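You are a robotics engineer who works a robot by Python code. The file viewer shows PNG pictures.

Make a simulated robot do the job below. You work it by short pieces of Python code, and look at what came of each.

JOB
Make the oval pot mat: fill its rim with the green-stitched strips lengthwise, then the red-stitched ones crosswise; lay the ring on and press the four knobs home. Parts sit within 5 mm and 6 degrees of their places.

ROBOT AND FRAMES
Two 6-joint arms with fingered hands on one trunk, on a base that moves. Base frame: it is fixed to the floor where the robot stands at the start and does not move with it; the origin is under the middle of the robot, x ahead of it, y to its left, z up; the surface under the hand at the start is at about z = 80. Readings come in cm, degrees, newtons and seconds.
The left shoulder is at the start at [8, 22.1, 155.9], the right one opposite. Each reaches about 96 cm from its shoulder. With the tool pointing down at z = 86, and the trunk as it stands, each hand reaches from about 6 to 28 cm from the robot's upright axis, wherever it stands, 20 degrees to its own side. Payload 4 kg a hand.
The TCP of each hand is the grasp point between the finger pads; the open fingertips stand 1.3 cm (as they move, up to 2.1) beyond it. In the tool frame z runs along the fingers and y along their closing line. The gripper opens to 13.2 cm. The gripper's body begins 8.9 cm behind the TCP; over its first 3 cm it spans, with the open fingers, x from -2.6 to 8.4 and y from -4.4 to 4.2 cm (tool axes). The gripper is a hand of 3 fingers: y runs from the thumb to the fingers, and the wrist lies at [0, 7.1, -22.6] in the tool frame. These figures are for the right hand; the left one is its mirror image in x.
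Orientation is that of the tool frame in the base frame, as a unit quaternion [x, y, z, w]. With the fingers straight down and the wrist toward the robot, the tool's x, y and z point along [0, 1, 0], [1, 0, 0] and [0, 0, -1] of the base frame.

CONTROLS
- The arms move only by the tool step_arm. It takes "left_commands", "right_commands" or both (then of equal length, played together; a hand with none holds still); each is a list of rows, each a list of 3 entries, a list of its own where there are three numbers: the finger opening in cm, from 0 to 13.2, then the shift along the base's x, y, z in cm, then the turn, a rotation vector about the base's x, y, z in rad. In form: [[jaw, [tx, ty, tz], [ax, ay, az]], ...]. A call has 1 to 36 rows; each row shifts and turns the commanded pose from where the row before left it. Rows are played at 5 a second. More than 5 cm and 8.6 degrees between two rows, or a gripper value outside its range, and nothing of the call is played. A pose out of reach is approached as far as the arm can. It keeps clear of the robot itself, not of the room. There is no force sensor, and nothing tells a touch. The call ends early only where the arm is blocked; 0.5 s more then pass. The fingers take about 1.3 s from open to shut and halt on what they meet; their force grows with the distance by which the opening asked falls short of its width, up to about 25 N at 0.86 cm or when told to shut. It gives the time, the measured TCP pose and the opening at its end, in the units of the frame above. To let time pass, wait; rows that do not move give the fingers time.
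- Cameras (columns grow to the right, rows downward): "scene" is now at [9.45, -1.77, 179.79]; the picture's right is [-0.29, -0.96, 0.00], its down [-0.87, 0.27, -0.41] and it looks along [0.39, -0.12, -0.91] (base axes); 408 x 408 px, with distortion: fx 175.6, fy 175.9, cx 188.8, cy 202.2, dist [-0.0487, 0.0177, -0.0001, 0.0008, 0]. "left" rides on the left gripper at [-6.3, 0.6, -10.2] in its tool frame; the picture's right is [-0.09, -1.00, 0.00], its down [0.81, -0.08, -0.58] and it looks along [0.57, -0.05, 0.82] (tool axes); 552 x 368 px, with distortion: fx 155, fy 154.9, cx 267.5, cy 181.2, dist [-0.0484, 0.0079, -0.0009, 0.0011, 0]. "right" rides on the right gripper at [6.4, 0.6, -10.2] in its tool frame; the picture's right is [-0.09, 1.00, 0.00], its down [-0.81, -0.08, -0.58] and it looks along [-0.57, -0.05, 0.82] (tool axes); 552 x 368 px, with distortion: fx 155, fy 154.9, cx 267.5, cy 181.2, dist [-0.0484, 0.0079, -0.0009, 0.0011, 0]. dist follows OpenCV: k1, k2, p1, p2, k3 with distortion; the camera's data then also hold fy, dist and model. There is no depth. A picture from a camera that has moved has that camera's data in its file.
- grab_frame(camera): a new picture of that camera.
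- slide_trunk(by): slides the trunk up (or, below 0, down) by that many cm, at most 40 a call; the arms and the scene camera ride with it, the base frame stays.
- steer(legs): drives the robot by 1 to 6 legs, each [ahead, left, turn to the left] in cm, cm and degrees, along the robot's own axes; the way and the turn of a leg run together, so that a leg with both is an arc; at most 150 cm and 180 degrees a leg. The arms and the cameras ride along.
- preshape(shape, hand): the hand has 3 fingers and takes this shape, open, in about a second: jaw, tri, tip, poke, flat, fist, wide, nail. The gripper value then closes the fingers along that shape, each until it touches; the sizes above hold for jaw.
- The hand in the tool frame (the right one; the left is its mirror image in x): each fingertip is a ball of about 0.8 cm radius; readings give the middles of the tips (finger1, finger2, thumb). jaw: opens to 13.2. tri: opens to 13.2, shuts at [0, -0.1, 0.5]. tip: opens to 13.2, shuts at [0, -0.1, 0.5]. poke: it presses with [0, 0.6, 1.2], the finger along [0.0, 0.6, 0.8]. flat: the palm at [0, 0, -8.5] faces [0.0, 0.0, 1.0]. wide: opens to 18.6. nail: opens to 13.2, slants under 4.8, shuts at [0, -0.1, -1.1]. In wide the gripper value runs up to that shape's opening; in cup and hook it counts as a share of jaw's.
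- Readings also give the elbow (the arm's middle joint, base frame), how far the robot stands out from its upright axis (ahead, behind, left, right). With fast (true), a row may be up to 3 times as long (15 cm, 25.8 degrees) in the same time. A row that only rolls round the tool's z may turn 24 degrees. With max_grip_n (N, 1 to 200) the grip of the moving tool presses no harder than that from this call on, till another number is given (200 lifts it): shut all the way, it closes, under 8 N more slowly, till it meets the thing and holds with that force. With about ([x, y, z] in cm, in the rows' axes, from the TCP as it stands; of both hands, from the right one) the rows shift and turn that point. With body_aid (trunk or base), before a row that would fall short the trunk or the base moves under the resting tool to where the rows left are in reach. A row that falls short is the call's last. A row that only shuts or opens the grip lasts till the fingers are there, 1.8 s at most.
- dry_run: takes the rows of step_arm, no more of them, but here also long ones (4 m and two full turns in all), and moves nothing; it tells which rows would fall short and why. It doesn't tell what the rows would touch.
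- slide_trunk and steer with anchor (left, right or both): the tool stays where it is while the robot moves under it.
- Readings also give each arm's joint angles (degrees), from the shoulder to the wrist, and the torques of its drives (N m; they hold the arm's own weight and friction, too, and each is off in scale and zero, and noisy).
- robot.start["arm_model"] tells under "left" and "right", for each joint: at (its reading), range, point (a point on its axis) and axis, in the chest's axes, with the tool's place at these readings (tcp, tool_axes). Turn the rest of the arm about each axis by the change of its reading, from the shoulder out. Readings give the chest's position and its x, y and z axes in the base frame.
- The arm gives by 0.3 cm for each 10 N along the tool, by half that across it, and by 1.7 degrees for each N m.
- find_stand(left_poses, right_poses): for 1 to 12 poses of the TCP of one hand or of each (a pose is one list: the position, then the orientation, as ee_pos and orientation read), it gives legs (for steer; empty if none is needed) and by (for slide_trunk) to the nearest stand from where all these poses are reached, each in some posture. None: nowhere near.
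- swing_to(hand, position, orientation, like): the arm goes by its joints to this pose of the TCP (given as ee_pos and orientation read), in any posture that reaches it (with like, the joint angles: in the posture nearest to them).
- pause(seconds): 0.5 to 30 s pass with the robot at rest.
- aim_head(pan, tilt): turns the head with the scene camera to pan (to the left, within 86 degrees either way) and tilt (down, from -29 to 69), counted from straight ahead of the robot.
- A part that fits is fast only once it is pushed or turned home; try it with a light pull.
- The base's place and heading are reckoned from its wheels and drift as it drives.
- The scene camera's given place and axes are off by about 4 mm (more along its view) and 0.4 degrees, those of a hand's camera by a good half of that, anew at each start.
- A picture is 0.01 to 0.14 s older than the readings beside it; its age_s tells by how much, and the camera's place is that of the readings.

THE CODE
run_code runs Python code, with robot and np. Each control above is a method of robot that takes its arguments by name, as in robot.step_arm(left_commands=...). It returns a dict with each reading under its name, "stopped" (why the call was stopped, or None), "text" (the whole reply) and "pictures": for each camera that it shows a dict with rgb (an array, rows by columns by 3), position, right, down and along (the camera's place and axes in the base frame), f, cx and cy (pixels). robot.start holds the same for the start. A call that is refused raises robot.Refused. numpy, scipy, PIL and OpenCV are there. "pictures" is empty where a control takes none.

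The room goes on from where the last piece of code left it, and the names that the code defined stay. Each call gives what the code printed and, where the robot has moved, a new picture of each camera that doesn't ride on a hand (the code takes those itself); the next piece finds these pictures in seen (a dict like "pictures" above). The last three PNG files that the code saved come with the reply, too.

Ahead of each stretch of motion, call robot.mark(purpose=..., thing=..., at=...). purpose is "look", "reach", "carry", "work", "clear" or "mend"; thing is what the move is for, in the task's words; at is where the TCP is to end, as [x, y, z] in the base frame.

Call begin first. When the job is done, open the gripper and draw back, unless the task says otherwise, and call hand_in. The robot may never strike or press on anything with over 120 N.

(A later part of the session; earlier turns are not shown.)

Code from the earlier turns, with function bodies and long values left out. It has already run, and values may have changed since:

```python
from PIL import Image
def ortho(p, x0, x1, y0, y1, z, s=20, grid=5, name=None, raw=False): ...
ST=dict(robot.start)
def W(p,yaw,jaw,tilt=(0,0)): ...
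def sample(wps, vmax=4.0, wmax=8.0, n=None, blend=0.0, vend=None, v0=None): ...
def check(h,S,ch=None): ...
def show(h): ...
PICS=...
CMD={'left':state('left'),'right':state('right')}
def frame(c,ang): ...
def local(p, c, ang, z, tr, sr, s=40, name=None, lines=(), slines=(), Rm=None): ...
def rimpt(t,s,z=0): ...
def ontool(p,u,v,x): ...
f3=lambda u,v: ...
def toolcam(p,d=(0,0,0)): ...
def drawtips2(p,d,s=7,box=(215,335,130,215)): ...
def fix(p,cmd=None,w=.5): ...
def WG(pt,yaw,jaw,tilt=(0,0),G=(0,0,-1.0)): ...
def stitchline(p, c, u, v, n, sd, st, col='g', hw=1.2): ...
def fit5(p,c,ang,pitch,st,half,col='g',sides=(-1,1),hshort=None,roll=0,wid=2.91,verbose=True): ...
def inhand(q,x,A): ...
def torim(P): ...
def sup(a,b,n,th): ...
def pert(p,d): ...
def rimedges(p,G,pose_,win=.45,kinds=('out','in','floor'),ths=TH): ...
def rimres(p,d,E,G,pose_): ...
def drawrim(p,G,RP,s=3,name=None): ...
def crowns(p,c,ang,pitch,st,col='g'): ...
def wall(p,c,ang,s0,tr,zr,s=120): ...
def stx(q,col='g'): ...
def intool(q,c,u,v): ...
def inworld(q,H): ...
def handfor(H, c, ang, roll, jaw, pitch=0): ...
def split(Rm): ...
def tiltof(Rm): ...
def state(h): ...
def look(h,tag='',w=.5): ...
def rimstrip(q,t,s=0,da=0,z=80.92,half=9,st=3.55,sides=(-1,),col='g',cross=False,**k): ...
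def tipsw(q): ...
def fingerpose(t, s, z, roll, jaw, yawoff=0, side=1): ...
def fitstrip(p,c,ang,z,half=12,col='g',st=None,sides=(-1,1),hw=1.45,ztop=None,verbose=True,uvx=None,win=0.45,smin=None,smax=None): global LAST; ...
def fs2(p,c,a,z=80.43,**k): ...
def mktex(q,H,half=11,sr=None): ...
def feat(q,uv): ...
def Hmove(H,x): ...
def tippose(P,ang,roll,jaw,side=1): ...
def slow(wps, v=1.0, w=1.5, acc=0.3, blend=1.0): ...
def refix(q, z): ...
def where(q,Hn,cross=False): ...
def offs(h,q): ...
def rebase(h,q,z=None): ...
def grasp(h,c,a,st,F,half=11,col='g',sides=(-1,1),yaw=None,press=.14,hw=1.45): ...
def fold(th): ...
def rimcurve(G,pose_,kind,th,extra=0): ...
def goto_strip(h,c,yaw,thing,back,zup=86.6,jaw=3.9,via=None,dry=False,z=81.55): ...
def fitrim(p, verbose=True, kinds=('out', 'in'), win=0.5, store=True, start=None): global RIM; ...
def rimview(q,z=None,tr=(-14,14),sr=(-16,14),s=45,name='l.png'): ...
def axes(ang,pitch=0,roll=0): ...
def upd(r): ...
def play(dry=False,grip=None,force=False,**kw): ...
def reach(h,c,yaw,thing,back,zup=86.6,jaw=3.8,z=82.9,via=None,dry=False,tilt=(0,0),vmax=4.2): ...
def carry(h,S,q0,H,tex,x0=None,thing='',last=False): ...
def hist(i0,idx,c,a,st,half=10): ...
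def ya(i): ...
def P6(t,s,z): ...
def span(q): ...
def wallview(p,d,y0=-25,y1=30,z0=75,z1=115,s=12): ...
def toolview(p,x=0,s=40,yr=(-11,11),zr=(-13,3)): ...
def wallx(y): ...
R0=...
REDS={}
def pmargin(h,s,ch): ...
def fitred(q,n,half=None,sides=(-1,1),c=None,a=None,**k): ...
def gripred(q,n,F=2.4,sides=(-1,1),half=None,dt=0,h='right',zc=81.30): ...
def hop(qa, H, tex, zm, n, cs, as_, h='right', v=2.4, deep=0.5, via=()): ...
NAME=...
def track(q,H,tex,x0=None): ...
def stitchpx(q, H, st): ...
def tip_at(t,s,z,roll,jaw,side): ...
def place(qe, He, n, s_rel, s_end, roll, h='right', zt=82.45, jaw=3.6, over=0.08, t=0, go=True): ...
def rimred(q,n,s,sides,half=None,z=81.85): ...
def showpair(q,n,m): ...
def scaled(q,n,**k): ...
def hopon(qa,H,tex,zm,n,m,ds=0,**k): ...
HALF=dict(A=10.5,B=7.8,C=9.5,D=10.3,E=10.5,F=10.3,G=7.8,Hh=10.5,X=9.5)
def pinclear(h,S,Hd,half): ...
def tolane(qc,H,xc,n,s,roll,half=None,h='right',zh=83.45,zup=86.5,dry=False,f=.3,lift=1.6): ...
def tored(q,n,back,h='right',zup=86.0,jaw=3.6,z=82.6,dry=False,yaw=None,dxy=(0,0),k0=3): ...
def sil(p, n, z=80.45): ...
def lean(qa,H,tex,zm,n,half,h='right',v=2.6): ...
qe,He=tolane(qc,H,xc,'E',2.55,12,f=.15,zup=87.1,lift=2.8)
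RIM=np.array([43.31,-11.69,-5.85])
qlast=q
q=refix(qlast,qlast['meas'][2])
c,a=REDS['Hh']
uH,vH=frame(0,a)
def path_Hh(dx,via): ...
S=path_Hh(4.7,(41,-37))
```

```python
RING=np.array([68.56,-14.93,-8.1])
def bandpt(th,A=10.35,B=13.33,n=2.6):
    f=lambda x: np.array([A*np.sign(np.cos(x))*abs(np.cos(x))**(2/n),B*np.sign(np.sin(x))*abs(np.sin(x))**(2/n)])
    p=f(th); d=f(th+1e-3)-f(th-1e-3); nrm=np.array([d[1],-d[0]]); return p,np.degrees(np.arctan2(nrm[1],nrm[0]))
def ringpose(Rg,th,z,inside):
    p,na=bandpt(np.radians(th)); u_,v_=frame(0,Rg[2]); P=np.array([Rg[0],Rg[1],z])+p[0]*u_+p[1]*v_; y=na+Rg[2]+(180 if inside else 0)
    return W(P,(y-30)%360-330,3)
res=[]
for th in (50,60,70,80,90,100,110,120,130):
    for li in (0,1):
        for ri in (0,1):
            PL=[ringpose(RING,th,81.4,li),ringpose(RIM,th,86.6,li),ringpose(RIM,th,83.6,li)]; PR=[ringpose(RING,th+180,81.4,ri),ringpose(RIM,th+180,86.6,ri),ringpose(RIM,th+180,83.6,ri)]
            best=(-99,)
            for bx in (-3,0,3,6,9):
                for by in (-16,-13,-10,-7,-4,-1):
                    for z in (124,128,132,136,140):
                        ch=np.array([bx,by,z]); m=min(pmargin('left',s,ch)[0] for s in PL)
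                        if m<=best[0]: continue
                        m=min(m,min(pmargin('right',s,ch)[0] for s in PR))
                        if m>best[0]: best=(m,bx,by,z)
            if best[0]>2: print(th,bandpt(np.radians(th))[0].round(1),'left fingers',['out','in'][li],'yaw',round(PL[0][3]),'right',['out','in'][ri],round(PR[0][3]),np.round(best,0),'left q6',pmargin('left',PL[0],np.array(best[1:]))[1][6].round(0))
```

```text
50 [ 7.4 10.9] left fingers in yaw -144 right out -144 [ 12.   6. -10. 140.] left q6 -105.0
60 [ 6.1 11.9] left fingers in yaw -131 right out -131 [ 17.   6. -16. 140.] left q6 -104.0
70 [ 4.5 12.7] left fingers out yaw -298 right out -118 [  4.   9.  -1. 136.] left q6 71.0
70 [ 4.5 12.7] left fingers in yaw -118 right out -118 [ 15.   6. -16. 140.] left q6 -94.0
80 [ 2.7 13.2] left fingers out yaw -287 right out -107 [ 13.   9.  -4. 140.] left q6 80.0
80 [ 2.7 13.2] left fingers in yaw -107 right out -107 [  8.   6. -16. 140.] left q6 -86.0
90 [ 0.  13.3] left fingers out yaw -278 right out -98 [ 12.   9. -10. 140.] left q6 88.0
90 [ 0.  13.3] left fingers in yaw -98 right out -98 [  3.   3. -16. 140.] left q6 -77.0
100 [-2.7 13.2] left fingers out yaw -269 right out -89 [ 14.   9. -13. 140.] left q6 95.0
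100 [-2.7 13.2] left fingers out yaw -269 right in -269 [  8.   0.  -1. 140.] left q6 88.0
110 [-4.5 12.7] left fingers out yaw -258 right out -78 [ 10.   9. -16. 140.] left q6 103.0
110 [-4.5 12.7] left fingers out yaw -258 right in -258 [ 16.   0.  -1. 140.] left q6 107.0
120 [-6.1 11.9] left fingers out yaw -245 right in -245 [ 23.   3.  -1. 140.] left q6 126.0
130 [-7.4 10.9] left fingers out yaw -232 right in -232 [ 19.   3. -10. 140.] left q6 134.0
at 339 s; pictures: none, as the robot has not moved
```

```python
S=path_Hh(4.7,(41,-37))
robot.mark(purpose='reach',thing=NAME['Hh'],at=[float(x) for x in S[-1,:3]])
S1=S[:7].copy(); play(right=S1)
r=upd(robot.slide_trunk(by=-7,anchor='right')); print(r['stopped'],ST['chest position']); show('right'); show('left')
CMD['left']=state('left'); e=state('right')-CMD['right']; print(e.round(2))
g=S[-1].copy(); lo=g.copy(); lo[2]=81.3
S2=sample([CMD['right'],S[9],S[-2],g],vmax=4.2,wmax=8,blend=2.5); S2[:,6]=np.minimum(13,3.6+1.9*np.arange(1,len(S2)+1)); S2[0,6]=3.6; print(S2.round(1))
play(dry=True,right=np.vstack([S2,lo]));
```

```text
right pos [ 42.28 -25.61  86.05] yaw -137.48 tilt [ 5.27 -0.56] w 3.55 tips [[1.25, 2.56, 0.47], [-1.14, 2.59, 0.56], [-0.02, -2.66, 0.41]] q [16.7, -16.1, 0.0, 123.2, 38.6, -84.5, 126.2] chest [2.84, -2.63, 138.86] t 341.1 stopped None
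   err [ 0.02  0.05 -0.25  0.18  0.32 -0.05] tq [-0.7, 2.54, -0.1, 5.44, 0.38, 0.24, -0.18]
None [2.91, -2.71, 131.72]
right pos [ 42.29 -25.56  86.01] yaw -137.48 tilt [ 5.17 -0.77] w 3.55 tips [[1.25, 2.56, 0.47], [-1.14, 2.59, 0.56], [-0.02, -2.66, 0.41]] q [16.6, -12.7, 0.0, 132.7, 38.4, -94.5, 134.2] chest [2.91, -2.71, 131.72] t 342.8 stopped None
left pos [51.95 19.7  89.67] yaw -150.00 tilt [-0.06 -0.1 ] w 3.66 tips [[-1.21, 2.64, 0.51], [1.19, 2.63, 0.5], [0.02, -2.64, 0.41]] q [-5.3, 2.7, 0.0, 124.7, -21.8, -92.7, -152.5] chest [2.91, -2.71, 131.72] t 342.8 stopped None
[ 0.03  0.1  -0.29  0.18  0.23 -0.26  0.  ]
[[  42.1  -27.    86.3 -140.8    4.3   -0.5    3.6]
 [  41.7  -30.1   86.2 -147.9    3.    -0.3    7.4]
 [  41.4  -33.1   86.1 -155.     1.7   -0.2    9.3]
 [  40.4  -35.8   85.8 -162.1    0.8   -0.1   11.2]
 [  38.7  -37.7   85.4 -169.3    0.5   -0.    13. ]
 [  36.7  -39.5   84.8 -176.5    0.3   -0.    13. ]
 [  34.8  -41.3   84.3 -183.7    0.1   -0.    13. ]
 [  33.3  -42.7   83.7 -189.     0.    -0.    13. ]
 [  33.   -42.9   82.7 -190.1    0.     0.    13. ]]
right margin 12 elbow min 132 q5 -95..-78 q6 136..146 maxstep 5
every row is in reach
right fingertips at the last pose, as now bent (base frame): [[30.2, -43.6, 80.6], [30.6, -41.3, 80.5], [35.7, -43.4, 80.7]]
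at 343 s; pictures: scene
```

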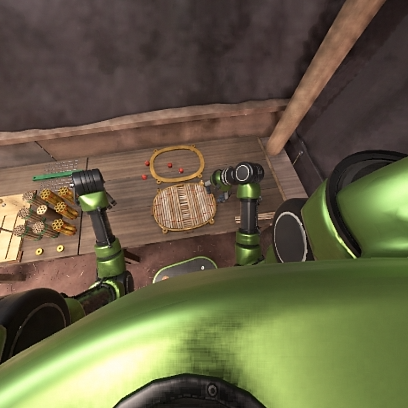

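```python
import inspect
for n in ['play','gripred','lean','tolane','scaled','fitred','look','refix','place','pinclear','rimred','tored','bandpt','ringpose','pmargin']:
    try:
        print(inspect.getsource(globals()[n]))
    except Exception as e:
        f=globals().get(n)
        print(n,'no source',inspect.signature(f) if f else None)
print(len(S2)); 
for r in S2: print(r)
show()
```

```text
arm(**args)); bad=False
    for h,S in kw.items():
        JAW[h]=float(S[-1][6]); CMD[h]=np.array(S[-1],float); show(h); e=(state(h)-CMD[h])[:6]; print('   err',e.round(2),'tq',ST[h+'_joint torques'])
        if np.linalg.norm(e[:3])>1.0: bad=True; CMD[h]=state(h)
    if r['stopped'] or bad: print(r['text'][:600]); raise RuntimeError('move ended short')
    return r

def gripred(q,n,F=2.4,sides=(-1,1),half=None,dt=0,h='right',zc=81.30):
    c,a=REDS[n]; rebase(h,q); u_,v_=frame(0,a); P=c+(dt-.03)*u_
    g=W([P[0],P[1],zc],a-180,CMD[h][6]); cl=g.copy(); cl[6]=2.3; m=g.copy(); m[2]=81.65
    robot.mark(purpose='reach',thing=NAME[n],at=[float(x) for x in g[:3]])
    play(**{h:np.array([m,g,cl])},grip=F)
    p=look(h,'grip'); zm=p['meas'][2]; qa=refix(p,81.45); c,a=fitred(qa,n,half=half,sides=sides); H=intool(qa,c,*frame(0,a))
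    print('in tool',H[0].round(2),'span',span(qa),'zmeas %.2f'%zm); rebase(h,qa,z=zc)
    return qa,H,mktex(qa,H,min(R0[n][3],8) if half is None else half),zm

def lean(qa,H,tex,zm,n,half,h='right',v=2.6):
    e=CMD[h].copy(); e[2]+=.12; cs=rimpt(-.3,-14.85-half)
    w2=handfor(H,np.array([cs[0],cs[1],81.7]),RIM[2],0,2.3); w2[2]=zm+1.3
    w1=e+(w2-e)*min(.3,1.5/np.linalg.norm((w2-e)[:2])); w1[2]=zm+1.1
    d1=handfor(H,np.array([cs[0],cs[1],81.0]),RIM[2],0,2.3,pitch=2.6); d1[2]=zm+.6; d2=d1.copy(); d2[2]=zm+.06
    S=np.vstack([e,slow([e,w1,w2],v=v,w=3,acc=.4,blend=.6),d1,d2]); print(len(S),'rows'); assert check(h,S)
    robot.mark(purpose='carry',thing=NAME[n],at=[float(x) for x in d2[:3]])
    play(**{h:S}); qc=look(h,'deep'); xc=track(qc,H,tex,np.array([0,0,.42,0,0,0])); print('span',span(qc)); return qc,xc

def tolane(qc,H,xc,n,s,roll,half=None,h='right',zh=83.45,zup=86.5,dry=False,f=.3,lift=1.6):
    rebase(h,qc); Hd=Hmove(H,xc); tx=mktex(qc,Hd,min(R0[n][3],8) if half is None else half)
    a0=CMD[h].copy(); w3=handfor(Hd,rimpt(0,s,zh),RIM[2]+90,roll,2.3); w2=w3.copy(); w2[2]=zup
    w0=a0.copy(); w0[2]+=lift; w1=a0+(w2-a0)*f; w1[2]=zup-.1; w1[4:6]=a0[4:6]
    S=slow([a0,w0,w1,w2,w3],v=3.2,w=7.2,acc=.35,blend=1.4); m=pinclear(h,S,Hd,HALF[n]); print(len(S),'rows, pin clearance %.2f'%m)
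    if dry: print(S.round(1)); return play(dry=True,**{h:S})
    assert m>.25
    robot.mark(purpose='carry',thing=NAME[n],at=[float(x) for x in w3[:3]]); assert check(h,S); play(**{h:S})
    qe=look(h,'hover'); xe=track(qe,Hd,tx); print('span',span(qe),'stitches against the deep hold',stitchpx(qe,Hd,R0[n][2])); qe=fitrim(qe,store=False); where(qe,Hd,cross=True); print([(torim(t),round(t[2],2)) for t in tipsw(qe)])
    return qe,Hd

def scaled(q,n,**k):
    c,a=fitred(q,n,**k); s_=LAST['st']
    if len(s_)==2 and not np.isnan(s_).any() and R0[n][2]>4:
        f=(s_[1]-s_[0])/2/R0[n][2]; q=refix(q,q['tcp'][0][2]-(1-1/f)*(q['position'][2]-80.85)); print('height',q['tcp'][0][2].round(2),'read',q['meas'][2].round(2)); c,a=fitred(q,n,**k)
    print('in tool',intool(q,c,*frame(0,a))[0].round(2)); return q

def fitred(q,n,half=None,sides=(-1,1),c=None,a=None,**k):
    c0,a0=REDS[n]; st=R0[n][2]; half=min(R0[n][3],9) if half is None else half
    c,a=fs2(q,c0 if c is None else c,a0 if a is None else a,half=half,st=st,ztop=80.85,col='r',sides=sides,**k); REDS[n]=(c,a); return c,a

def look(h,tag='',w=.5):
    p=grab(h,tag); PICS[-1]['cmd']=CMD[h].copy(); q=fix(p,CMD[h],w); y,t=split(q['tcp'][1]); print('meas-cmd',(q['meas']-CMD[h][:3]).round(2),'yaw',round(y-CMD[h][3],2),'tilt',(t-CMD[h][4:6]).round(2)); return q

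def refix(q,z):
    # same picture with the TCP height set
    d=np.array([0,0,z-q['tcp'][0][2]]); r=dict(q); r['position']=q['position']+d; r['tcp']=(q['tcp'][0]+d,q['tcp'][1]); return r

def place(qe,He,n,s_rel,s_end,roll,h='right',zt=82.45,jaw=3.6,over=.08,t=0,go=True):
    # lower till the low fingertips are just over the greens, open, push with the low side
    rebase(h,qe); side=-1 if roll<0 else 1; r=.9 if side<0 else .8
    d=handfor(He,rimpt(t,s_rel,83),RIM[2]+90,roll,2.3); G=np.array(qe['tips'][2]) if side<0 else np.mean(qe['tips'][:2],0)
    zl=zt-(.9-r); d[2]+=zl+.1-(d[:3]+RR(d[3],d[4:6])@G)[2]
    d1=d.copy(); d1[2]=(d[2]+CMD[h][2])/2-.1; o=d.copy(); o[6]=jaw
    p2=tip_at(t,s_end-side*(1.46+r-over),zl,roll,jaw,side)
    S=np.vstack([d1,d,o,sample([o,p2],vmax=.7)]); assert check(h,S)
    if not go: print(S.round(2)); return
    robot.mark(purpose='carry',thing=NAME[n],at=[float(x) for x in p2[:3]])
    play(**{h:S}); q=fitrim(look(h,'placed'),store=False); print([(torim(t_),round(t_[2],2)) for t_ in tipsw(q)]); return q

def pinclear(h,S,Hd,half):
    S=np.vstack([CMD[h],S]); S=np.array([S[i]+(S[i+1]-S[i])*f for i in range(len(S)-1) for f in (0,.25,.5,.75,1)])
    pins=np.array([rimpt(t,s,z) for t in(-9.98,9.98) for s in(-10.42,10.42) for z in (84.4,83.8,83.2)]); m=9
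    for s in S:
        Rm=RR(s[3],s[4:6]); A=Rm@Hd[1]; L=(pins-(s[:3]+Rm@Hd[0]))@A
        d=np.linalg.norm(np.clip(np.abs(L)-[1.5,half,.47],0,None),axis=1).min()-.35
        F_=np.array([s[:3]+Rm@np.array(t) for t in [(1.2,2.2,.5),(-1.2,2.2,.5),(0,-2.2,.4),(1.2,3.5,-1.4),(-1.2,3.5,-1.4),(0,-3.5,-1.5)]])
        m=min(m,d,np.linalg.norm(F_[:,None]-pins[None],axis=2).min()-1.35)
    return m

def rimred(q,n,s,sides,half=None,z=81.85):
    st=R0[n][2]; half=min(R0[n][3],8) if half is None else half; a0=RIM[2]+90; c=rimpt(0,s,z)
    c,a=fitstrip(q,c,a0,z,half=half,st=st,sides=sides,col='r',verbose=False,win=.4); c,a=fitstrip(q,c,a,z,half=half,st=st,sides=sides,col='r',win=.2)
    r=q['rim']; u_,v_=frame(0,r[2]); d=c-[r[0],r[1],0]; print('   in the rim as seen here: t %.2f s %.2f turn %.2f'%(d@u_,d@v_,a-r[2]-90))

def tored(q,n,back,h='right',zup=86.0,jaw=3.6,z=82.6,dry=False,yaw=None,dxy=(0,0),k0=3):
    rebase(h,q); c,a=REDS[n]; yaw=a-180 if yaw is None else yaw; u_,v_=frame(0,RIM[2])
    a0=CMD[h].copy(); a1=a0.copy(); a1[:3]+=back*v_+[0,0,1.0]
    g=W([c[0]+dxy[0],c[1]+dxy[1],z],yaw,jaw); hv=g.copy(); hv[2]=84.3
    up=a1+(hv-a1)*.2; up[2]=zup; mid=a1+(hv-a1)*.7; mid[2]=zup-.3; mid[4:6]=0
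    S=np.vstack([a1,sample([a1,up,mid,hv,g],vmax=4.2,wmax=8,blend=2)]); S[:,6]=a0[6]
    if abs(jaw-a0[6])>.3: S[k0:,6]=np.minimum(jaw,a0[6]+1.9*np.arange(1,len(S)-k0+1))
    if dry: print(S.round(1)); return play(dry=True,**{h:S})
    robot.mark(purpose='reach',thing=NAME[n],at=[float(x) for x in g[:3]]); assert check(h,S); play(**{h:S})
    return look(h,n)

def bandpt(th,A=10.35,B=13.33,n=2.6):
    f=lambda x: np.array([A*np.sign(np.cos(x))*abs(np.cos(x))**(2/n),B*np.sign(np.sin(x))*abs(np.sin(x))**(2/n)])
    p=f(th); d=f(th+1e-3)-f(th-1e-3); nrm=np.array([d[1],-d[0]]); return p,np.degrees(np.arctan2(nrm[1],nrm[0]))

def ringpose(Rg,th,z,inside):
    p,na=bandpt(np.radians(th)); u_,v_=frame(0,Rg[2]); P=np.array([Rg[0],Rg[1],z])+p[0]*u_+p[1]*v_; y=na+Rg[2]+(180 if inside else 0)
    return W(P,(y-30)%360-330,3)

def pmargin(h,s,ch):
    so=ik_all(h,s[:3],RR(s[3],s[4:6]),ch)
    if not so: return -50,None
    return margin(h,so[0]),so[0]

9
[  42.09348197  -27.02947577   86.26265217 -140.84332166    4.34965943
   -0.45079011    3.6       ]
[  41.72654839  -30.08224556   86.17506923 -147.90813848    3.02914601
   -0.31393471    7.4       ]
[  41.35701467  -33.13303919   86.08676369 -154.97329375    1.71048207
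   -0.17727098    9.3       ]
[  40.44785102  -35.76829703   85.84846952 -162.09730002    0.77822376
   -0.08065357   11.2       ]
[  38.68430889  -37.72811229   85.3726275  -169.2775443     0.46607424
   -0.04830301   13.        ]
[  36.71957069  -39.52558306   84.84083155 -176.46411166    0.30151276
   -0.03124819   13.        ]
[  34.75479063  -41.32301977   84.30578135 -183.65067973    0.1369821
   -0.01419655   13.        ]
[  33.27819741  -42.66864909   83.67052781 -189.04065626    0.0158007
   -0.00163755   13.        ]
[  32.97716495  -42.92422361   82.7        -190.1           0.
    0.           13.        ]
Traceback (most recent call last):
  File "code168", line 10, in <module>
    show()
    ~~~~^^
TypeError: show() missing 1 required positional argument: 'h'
at 343 s; pictures: none, as the robot has not moved
```

```python
from PIL import Image
p=robot.grab_frame(camera='scene')['pictures']['scene']
Image.fromarray(p['rgb']).resize((1224,1224),Image.LANCZOS).save('scene_now.png')
print(REDS['Hh'],R0['Hh'],HALF['Hh'])
```

```text
(array([ 28.35, -42.1 ,  80.43]), -10.1) (array([ 28.28078935, -42.15250595,  80.43      ]), np.float64(-10.215965812478103), 7.33, 10) 10.5
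at 343 s; pictures: scene_now.png
```

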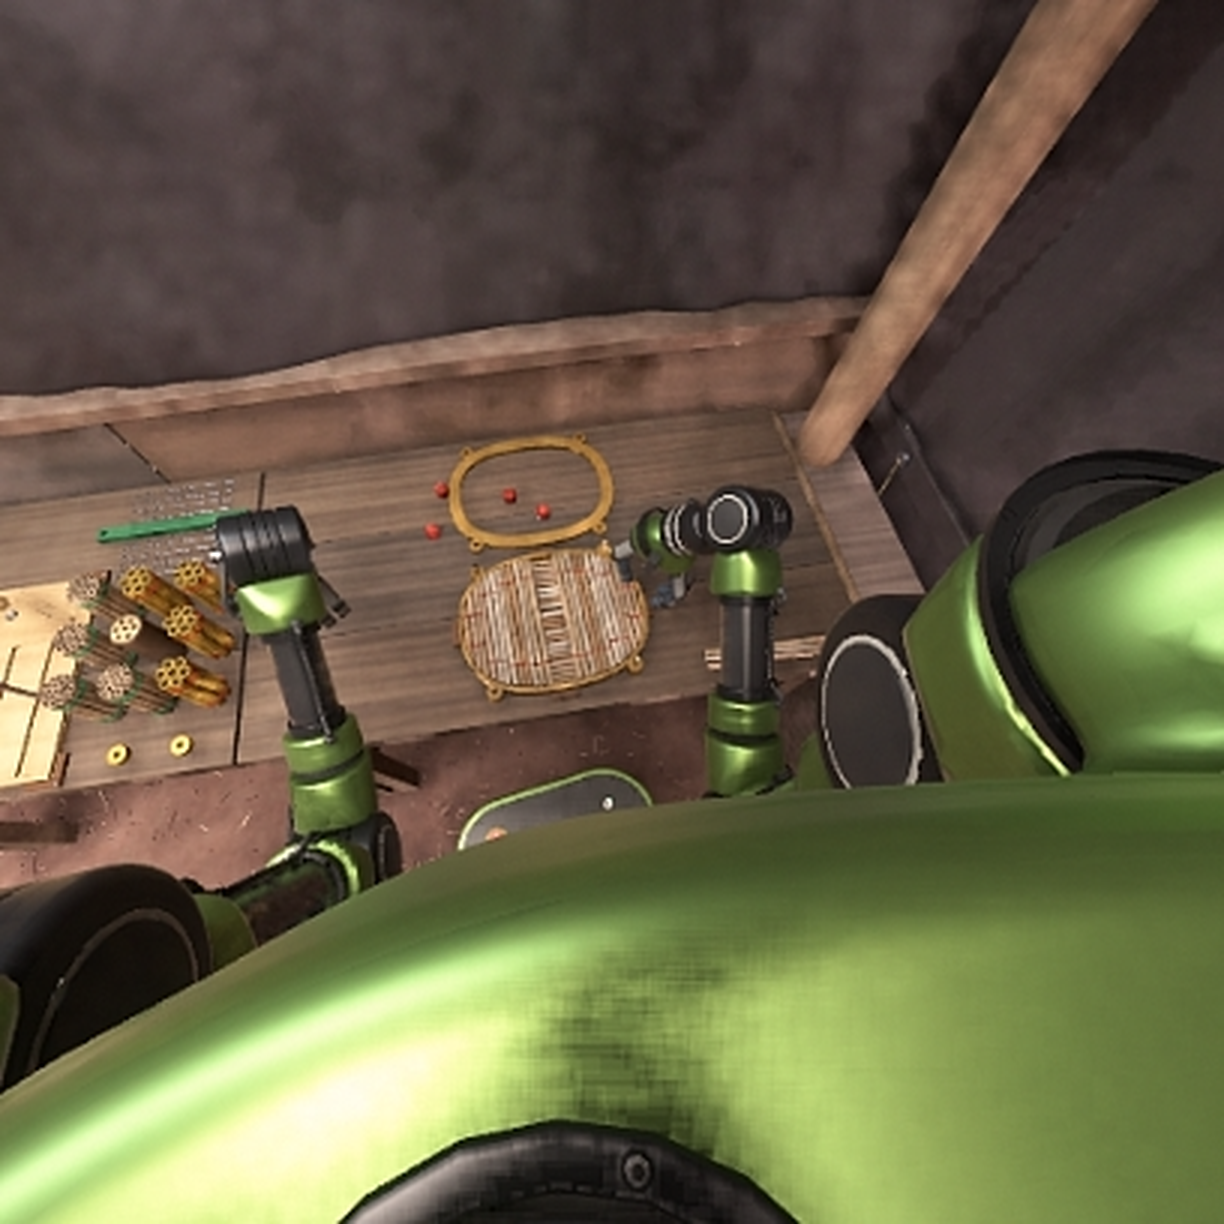

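```python
robot.mark(purpose='reach',thing=NAME['Hh'],at=[33.0,-42.9,82.7])
play(right=S2)
q=look('right','Hh')
Image.fromarray(q['rgb']).resize((1104,736),Image.LANCZOS).save('a.png')
print(tipsw(q).round(2))
ortho(q,20,45,-58,-28,80.8,s=30,name='b.png')
c,a=fitred(q,'Hh'); print(c,a,LAST['st'])
```

```text
right pos [ 33.08 -42.84  82.33] yaw -189.98 tilt [ 0.07 -0.09] w 12.93 tips [[1.16, 7.34, 0.52], [-1.23, 7.3, 0.49], [0.03, -7.39, 0.37]] q [48.3, -21.6, 0.0, 133.8, 24.1, -79.7, 144.4] chest [2.87, -2.72, 131.72] t 345.1 stopped None
   err [ 0.1   0.08 -0.37  0.12  0.07 -0.09] tq [-1.36, 1.26, 0.82, 5.39, 0.17, 0.42, -0.3]
meas-cmd [ 0.18  0.04 -0.31] yaw 0.14 tilt [ 0.17 -0.08]
[[ 25.64 -42.77  82.01]
 [ 26.09 -40.43  82.05]
 [ 40.34 -44.21  82.18]]
c [ 28.35 -42.06  80.43] ang -10.16 w 2.97 n 35 35 mad 0.015 stitch [-7.43  7.43] dt 0.00 ds 0.00
[ 28.35215471 -42.06312717  80.43      ] -10.161505255330246 [np.float64(-7.431930548490227), np.float64(7.43208976914479)]
at 345 s; pictures: scene, a.png, b.png
```

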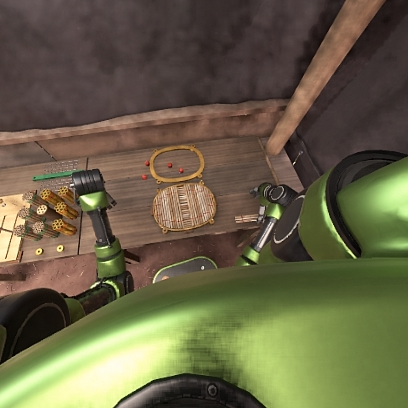

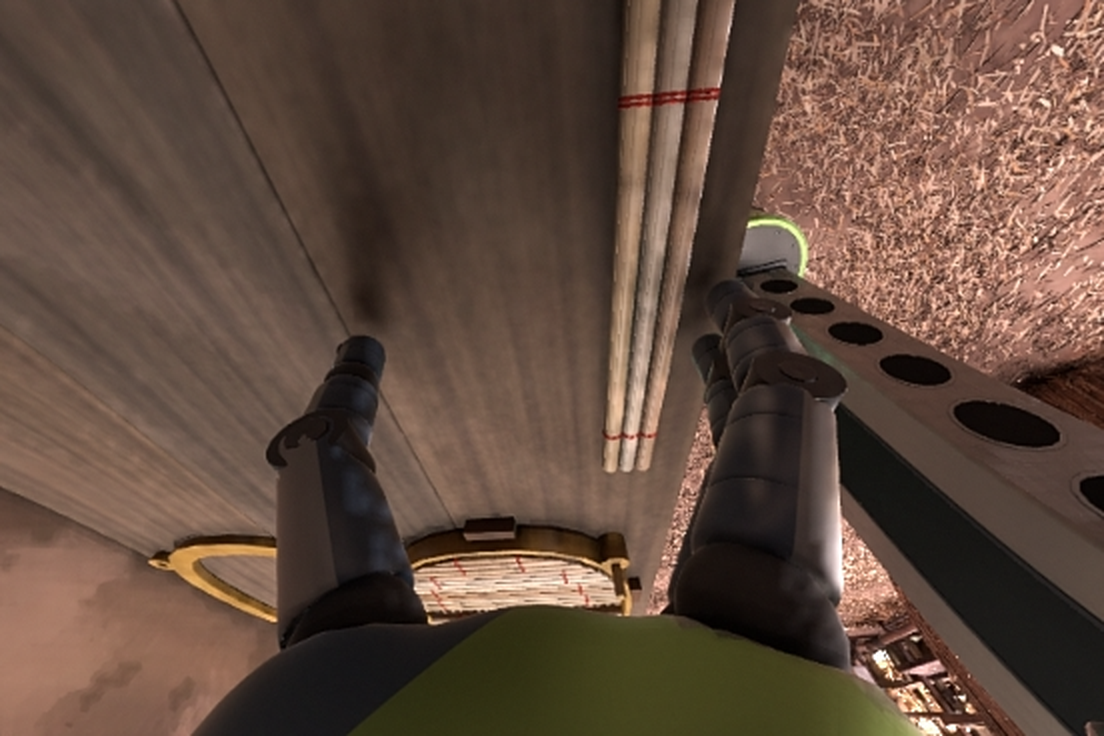

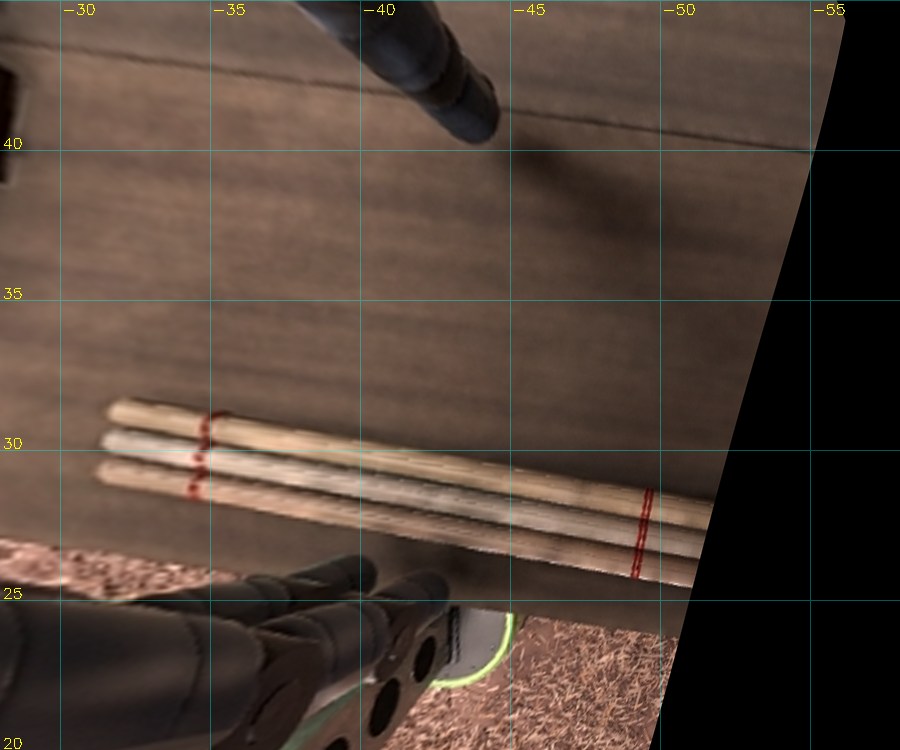

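```python
q=refix(q,q['meas'][2]-.04); rebase('right',q); print(CMD['right'].round(2))
a0=CMD['right'].copy(); d=a0.copy(); d[2]=81.62; d[3]=-190.15; d[4:6]=0
rows=[d.copy()]
for j in (12.2,10.6,8.7,6.8,5.1,3.9,3.6):
    e=d.copy(); e[6]=j; rows.append(e)
robot.mark(purpose='reach',thing=NAME['Hh'],at=[float(x) for x in d[:3]])
play(right=np.array(rows),grip=8)
q=look('right','Hh2')
Image.fromarray(q['rgb']).resize((1104,736),Image.LANCZOS).save('a.png')
print(tipsw(q).round(2))
ortho(q,20,45,-58,-28,80.8,s=30,name='b.png')
```

```text
[  33.07  -42.9    82.35 -190.01    0.1    -0.05   13.  ]
right pos [ 32.95 -43.06  81.53] yaw -189.98 tilt [-0.01 -0.16] w 3.54 tips [[1.2, 2.61, 0.52], [-1.21, 2.63, 0.48], [0.01, -2.65, 0.44]] q [48.5, -22.0, 0.0, 132.7, 24.3, -78.4, 143.6] chest [2.87, -2.72, 131.72] t 350.3 stopped None
   err [-0.12 -0.16 -0.09  0.17 -0.01 -0.16] tq [-0.98, 1.57, 1.07, 5.56, 0.22, 0.36, -0.16]
meas-cmd [ 0.01 -0.1  -0.07] yaw 0.2 tilt [ 0.05 -0.14]
[[ 30.3  -43.68  81.06]
 [ 30.69 -41.3   81.1 ]
 [ 35.68 -43.42  81.15]]
at 350 s; pictures: scene, a.png, b.png
```

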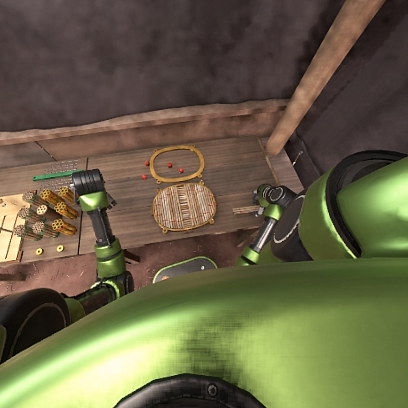

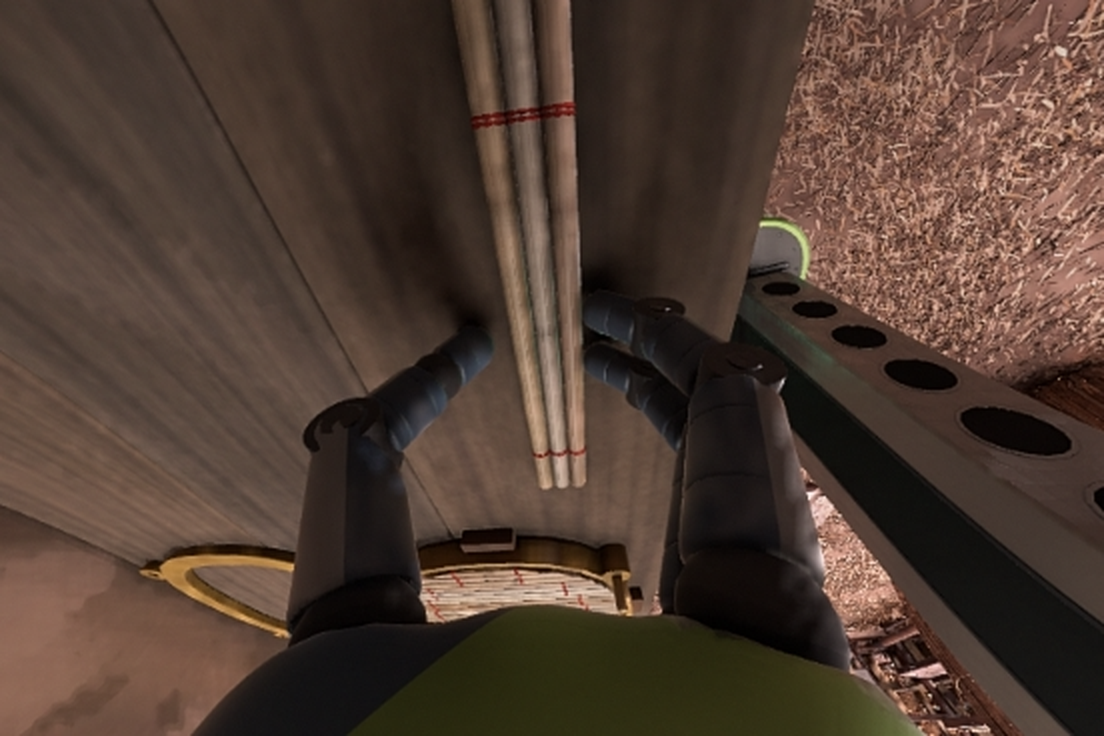

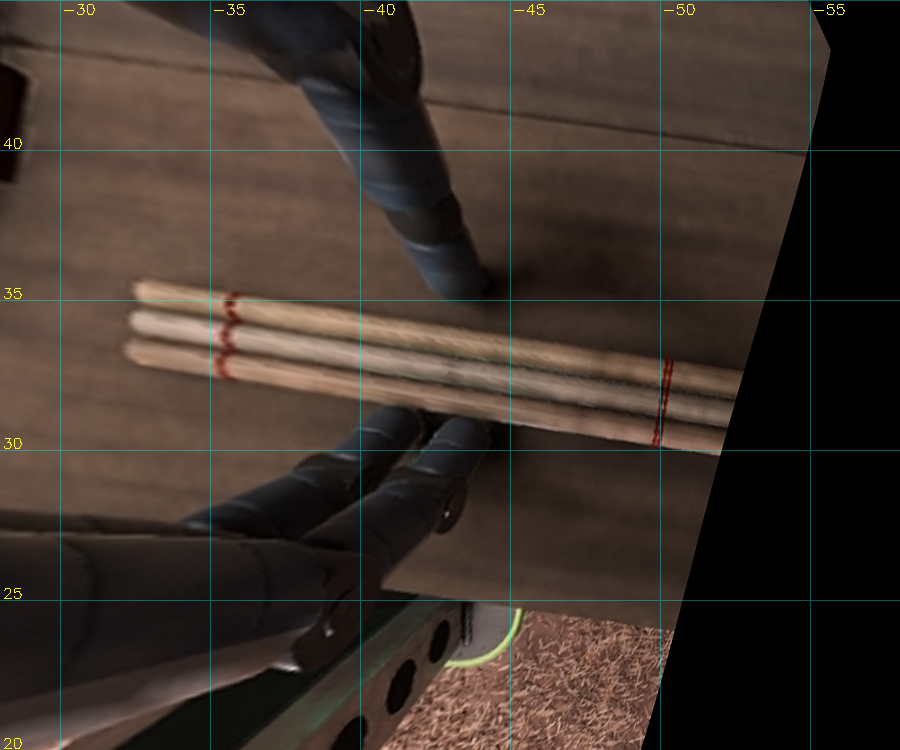

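```python
q=refix(q,q['meas'][2]-.04)
REDS['Hh']=(np.array([32.6,-42.9,80.43]),-10.0)
c,a=fitred(q,'Hh'); print(LAST['st']); print('in tool',intool(q,c,*frame(0,a))[0].round(2))
u_,v_=frame(0,a)
for dt in (0,.15,.3):
    P=c+(dt-.03)*u_; g=W([P[0],P[1],81.3],a-180,3.6); print(dt,g.round(2)); play(dry=True,right=np.array([g]))
# way to the block
H0=(np.array([0,0,.95]),intool(q,c,*frame(0,a))[1])
cs=rimpt(-.3,-14.85-10.45); w2=handfor(H0,np.array([cs[0],cs[1],81.7]),RIM[2],0,2.3); print(w2.round(2))
w3=handfor(H0,rimpt(0,0,83.2),RIM[2]+90,0,2.3); print(w3.round(2)); 
check('right',np.array([w2])); check('right',np.array([w3])); w4=w3.copy(); w4[2]=87.1; check('right',np.array([w4]))
```

```text
c [ 32.67 -42.9   80.43] ang -8.86 w 2.89 n 32 35 mad 0.016 stitch [-7.28  7.28] dt -0.00 ds -0.00
[np.float64(-7.2777863027418), np.float64(7.2755707577799695)]
in tool [0.03 0.41 1.08]
0 [  32.64  -42.9    81.3  -188.86    0.      0.      3.6 ]
right margin 15 elbow min 132 q5 -78..-78 q6 143..143 maxstep 0
every row is in reach
right fingertips at the last pose, as now bent (base frame): [[29.8, -43.7, 80.9], [30.2, -41.3, 80.9], [35.1, -43.3, 81.0]]
0.15 [  32.78  -42.92   81.3  -188.86    0.      0.      3.6 ]
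right margin 15 elbow min 132 q5 -78..-78 q6 143..143 maxstep 0
every row is in reach
right fingertips at the last pose, as now bent (base frame): [[30.0, -43.7, 80.9], [30.3, -41.4, 80.9], [35.3, -43.3, 81.0]]
0.3 [  32.93  -42.95   81.3  -188.86    0.      0.      3.6 ]
right margin 15 elbow min 132 q5 -78..-78 q6 143..143 maxstep 0
every row is in reach
right fingertips at the last pose, as now bent (base frame): [[30.1, -43.7, 80.9], [30.5, -41.4, 80.9], [35.4, -43.4, 81.0]]
[  40.43  -36.83   82.65 -186.94    0.06   -0.13    2.3 ]
[ 43.31 -11.69  84.15 -96.94   0.13   0.06   2.3 ]
right margin 10 elbow min 131 q5 -76..-76 q6 162..162 maxstep 0
right margin 14 elbow min 123 q5 -101..-101 q6 121..121 maxstep 0
right margin 10 elbow min 126 q5 -105..-105 q6 124..124 maxstep 0
at 350 s; pictures: scene
```

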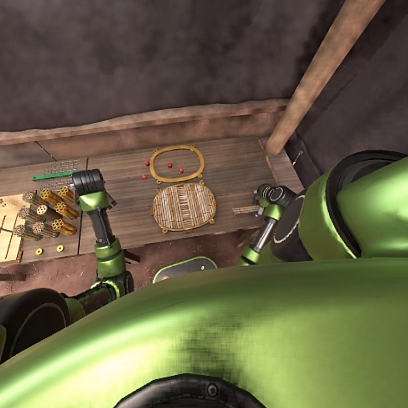

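```python
qa,H,tex,zm=gripred(q,'Hh',dt=.1)
qc,xc=lean(qa,H,tex,zm,'Hh',10.45)
print(stitchpx(qc,Hmove(H,xc),7.33))
Image.fromarray(qc['rgb']).resize((1104,736),Image.LANCZOS).save('a.png')
```

```text
right pos [ 32.65 -42.85  81.61] yaw -188.92 tilt [-0.32  0.03] w 2.69 tips [[1.19, 2.18, 0.54], [-1.23, 2.19, 0.51], [0.01, -2.13, 0.37]] q [48.7, -22.6, 0.0, 133.1, 24.6, -78.6, 142.2] chest [2.87, -2.72, 131.72] t 351.8 stopped None
   err [-0.09  0.07  0.31 -0.06 -0.32  0.03] tq [-1.15, 1.39, 0.65, 5.33, 0.22, 0.28, -0.11]
meas-cmd [0.   0.02 0.3 ] yaw -0.07 tilt [-0.28  0.06]
c [ 32.74 -42.99  80.43] ang -8.14 w 2.90 n 31 33 mad 0.014 stitch [-7.26  7.26] dt 0.00 ds -0.00
in tool [ 0.08 -0.02  1.02] span 4.31 zmeas 81.60
9 rows
right margin 10 elbow min 129 q5 -79..-75 q6 143..162 maxstep 5
right pos [ 40.29 -36.77  81.93] yaw -186.97 tilt [ 2.35 -0.06] w 2.18 tips [[1.17, 2.03, 0.59], [-1.23, 1.89, 0.49], [-0.01, -1.99, 0.36]] q [28.5, -17.4, 0.0, 130.0, 15.8, -75.7, 160.5] chest [2.88, -2.72, 131.72] t 354.2 stopped None
   err [-0.13  0.02  0.27 -0.33  0.04  0.15] tq [-1.04, 1.91, 0.04, 4.93, 0.14, 0.41, -0.15]
meas-cmd [-0.01 -0.03  0.29] yaw -0.29 tilt [0.1  0.18]
in hand: across -0.30 along -0.42 up 2.15 pitch -19.0 roll 28.0 turn -4.4  rms 0.166
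span 3.95
[-0.99 -0.79]
at 354 s; pictures: scene, a.png
```

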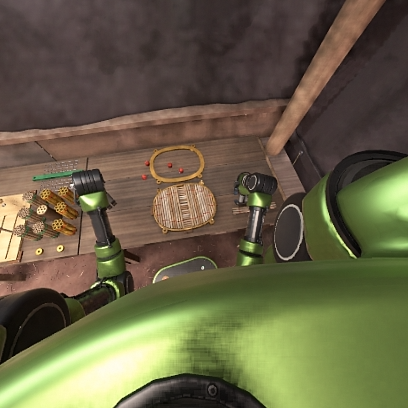

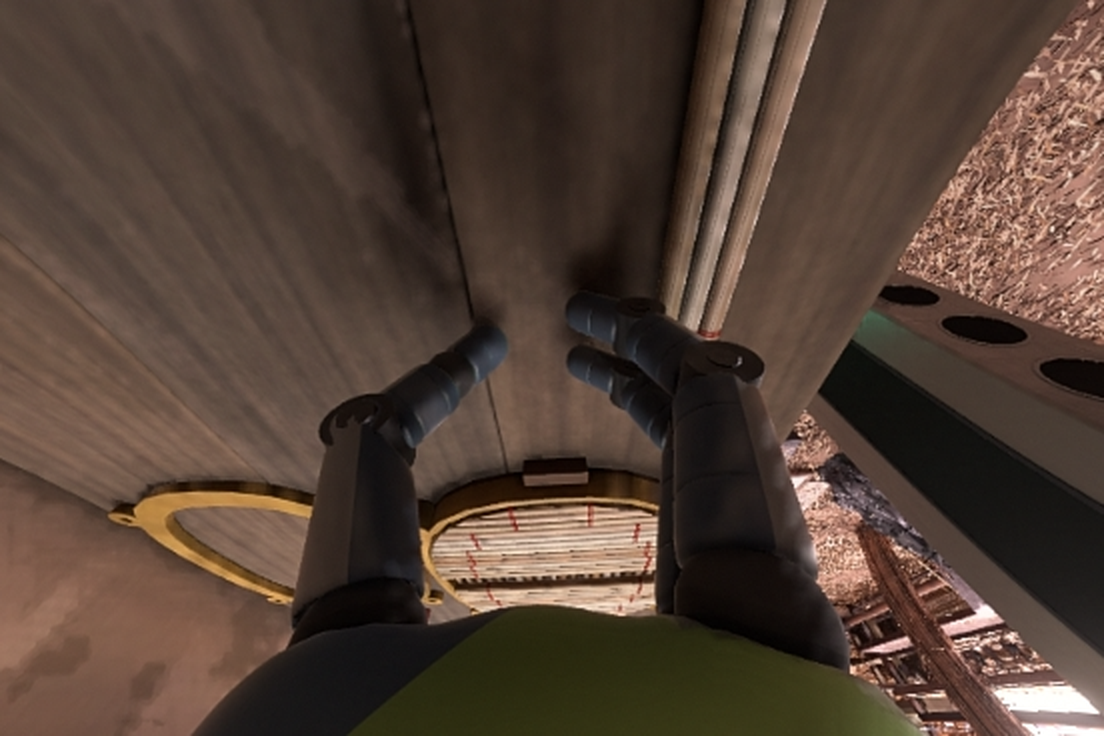

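```python
q=refix(qc,qc['meas'][2]-.04)
ortho(q,25,50,-55,-25,80.8,s=30,name='b.png')
print(tipsw(q).round(2))
for p in PICS[-60:]:
    if p.get('tag')=='grip': print(p['cam'],p['ee'][0].round(2),p['cmd'][:3].round(2),span(p),np.array(p['tips'])[:,2])
```

```text
[[ 38.26 -37.69  81.28]
 [ 38.69 -35.33  81.48]
 [ 42.39 -37.02  81.54]]
left [58.75 18.81 81.55] [58.69 18.69 81.3 ] 4.42 [0.48 0.5  0.41]
right [ 66.75 -46.21  81.53] [ 66.74 -46.14  81.3 ] 4.44 [0.48 0.5  0.48]
right [ 58.49 -49.33  81.32] [ 58.53 -49.28  81.3 ] 4.39 [0.47 0.53 0.38]
right [ 38.76 -46.83  81.38] [ 38.63 -46.91  81.3 ] 4.51 [0.51 0.52 0.31]
right [ 33.42 -44.13  81.39] [ 33.65 -44.07  81.3 ] 4.43 [0.47 0.51 0.38]
right [ 60.94 -32.01  81.36] [ 61.16 -32.07  81.3 ] 4.44 [0.49 0.46 0.44]
right [ 69.5  -42.08  81.42] [ 69.52 -42.17  81.3 ] 4.36 [0.5  0.48 0.37]
right [ 51.21 -47.07  81.42] [ 51.21 -47.03  81.3 ] 4.29 [0.51 0.56 0.44]
right [ 45.5  -44.28  81.56] [ 45.57 -44.48  81.3 ] 4.39 [0.47 0.56 0.38]
right [ 32.65 -42.85  81.61] [ 32.74 -42.92  81.3 ] 4.31 [0.54 0.51 0.37]
at 354 s; pictures: b.png
```

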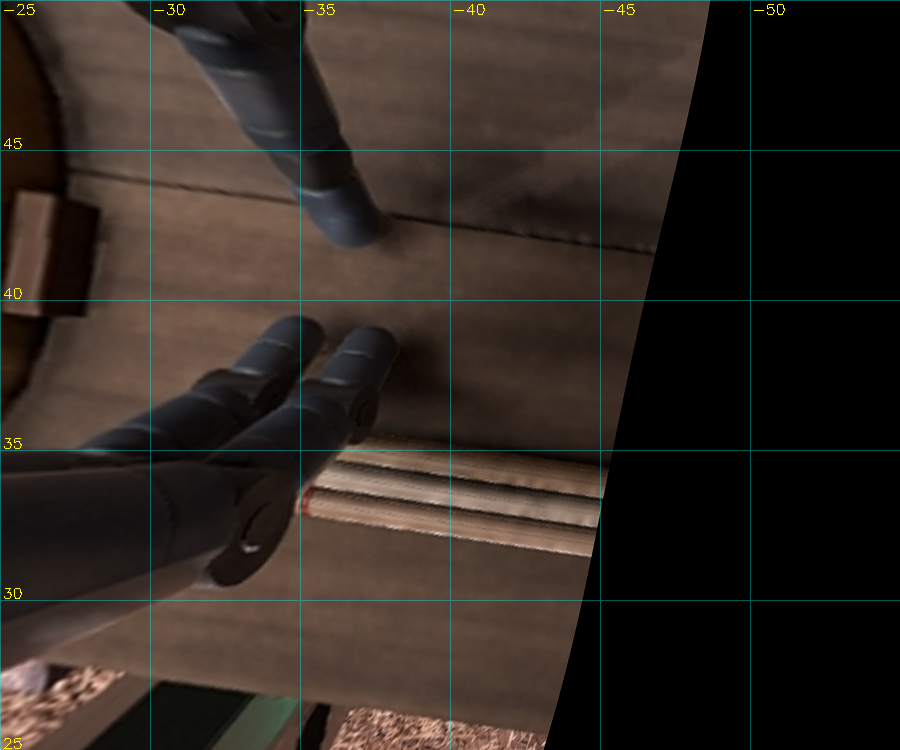

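```python
REDS['Hh']=(np.array([33.1,-42.5,80.43]),-7.5)
q=refix(qc,qc['meas'][2]-.04); rebase('right',q)
u_,v_=frame(0,-7.5)
# near edge and the +y stitch as read off the picture
c=np.array([33.15,-42.55,80.43]); a=-7.7
a0=CMD['right'].copy(); g=W([c[0],c[1],82.45],a-180,3.6)
w1=a0+(g-a0)*.15; w1[2]=82.9; w2=a0+(g-a0)*.8; w2[2]=83.0
S=sample([a0,w1,w2,g],vmax=3.2,blend=1); S[:,6]=3.6; print(S.round(2))
robot.mark(purpose='mend',thing=NAME['Hh'],at=[float(x) for x in g[:3]])
assert check('right',S); play(right=S)
q=look('right','Hh3'); REDS['Hh']=(c,a); q=scaled(refix(q,q['meas'][2]-.04),'Hh')
Image.fromarray(q['rgb']).resize((1104,736),Image.LANCZOS).save('a.png')
```

```text
[[  39.62  -37.43   82.61 -186.91    2.11   -0.1     3.6 ]
 [  37.51  -39.1    82.94 -187.17    1.42   -0.06    3.6 ]
 [  35.36  -40.81   82.98 -187.43    0.72   -0.03    3.6 ]
 [  33.77  -42.06   82.68 -187.62    0.2    -0.01    3.6 ]
 [  33.15  -42.55   82.45 -187.7     0.      0.      3.6 ]]
right margin 12 elbow min 131 q5 -80..-77 q6 144..160 maxstep 6
right pos [ 33.11 -42.56  82.54] yaw -187.38 tilt [ 0.23 -0.26] w 3.52 tips [[1.23, 2.56, 0.63], [-1.18, 2.62, 0.43], [-0.02, -2.74, 0.3]] q [48.5, -21.8, 0.0, 134.0, 25.5, -80.7, 142.2] chest [2.86, -2.72, 131.72] t 355.8 stopped None
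   err [-0.04 -0.01  0.09  0.32  0.23 -0.26] tq [-1.55, 1.03, -0.2, 5.14, 0.19, 0.44, -0.17]
meas-cmd [-0.05 -0.01  0.03] yaw 0.31 tilt [ 0.26 -0.22]
c [ 33.1  -42.65  80.43] ang -8.11 w 2.88 n 35 35 mad 0.017 stitch [-7.33  7.33] dt -0.00 ds 0.00
height 82.45 read 82.48
c [ 33.1  -42.65  80.43] ang -8.11 w 2.89 n 35 35 mad 0.017 stitch [-7.33  7.33] dt 0.00 ds -0.00
in tool [0.11 0.02 2.02]
at 356 s; pictures: scene, a.png
```

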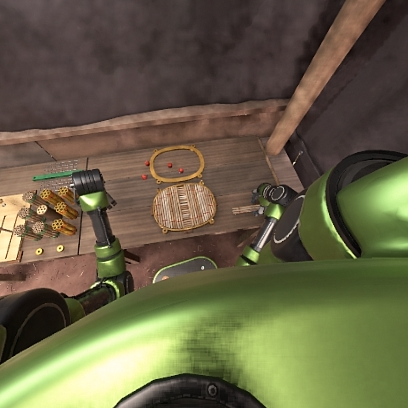

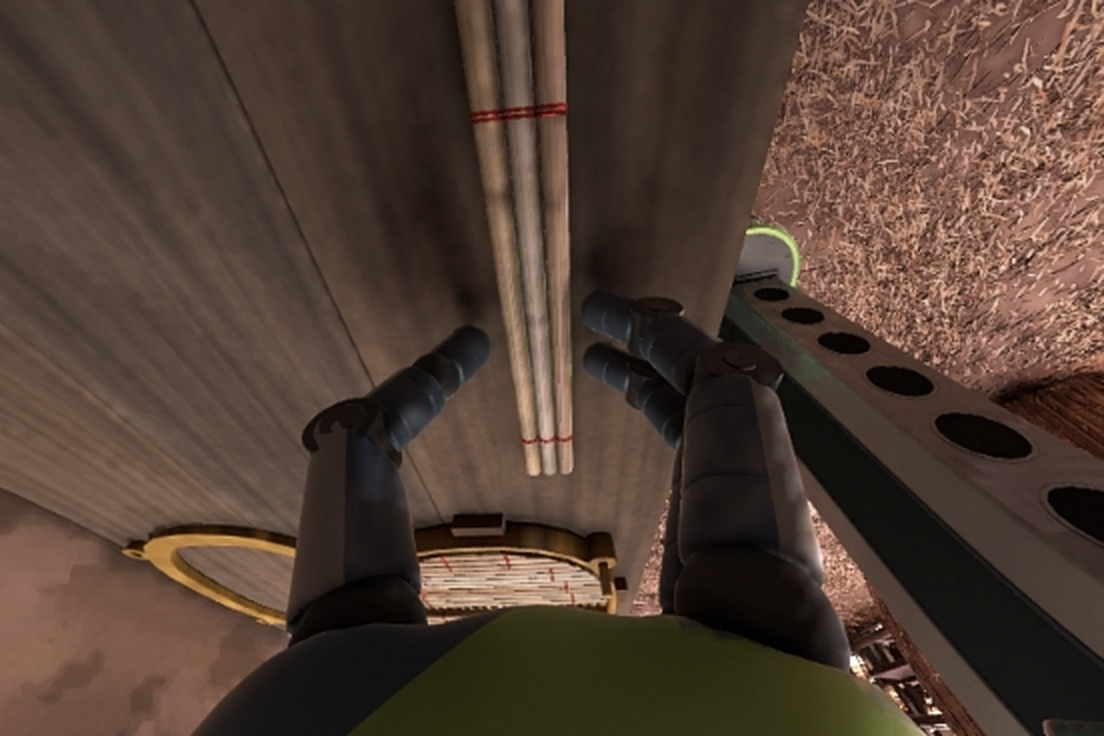

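```python
qa,H,tex,zm=gripred(q,'Hh',zc=81.24)
s_=LAST['st']; f=(s_[1]-s_[0])/2/7.33; print('height by stitches',81.45-(1-1/f)*(qa['position'][2]-80.85))
Image.fromarray(qa['rgb']).resize((1104,736),Image.LANCZOS).save('a.png')
```

```text
right pos [ 32.97 -42.72  81.46] yaw -188.28 tilt [-0.17 -0.15] w 2.78 tips [[1.18, 2.19, 0.53], [-1.15, 2.22, 0.5], [0.07, -2.16, 0.4]] q [48.3, -22.3, 0.0, 132.7, 24.9, -78.4, 142.0] chest [2.87, -2.69, 131.72] t 357.4 stopped None
   err [-0.1  -0.08  0.22 -0.16 -0.17 -0.15] tq [-0.18, 0.15, 0.15, 4.33, 0.01, 0.13, -0.35]
meas-cmd [ 0.06 -0.08  0.24] yaw -0.23 tilt [-0.16 -0.15]
c [ 33.13 -42.61  80.43] ang -7.98 w 2.91 n 30 33 mad 0.016 stitch [-7.35  7.35] dt 0.00 ds 0.00
in tool [-0.08 -0.02  1.02] span 4.36 zmeas 81.48
height by stitches 81.42149210530667
at 357 s; pictures: scene, a.png
```

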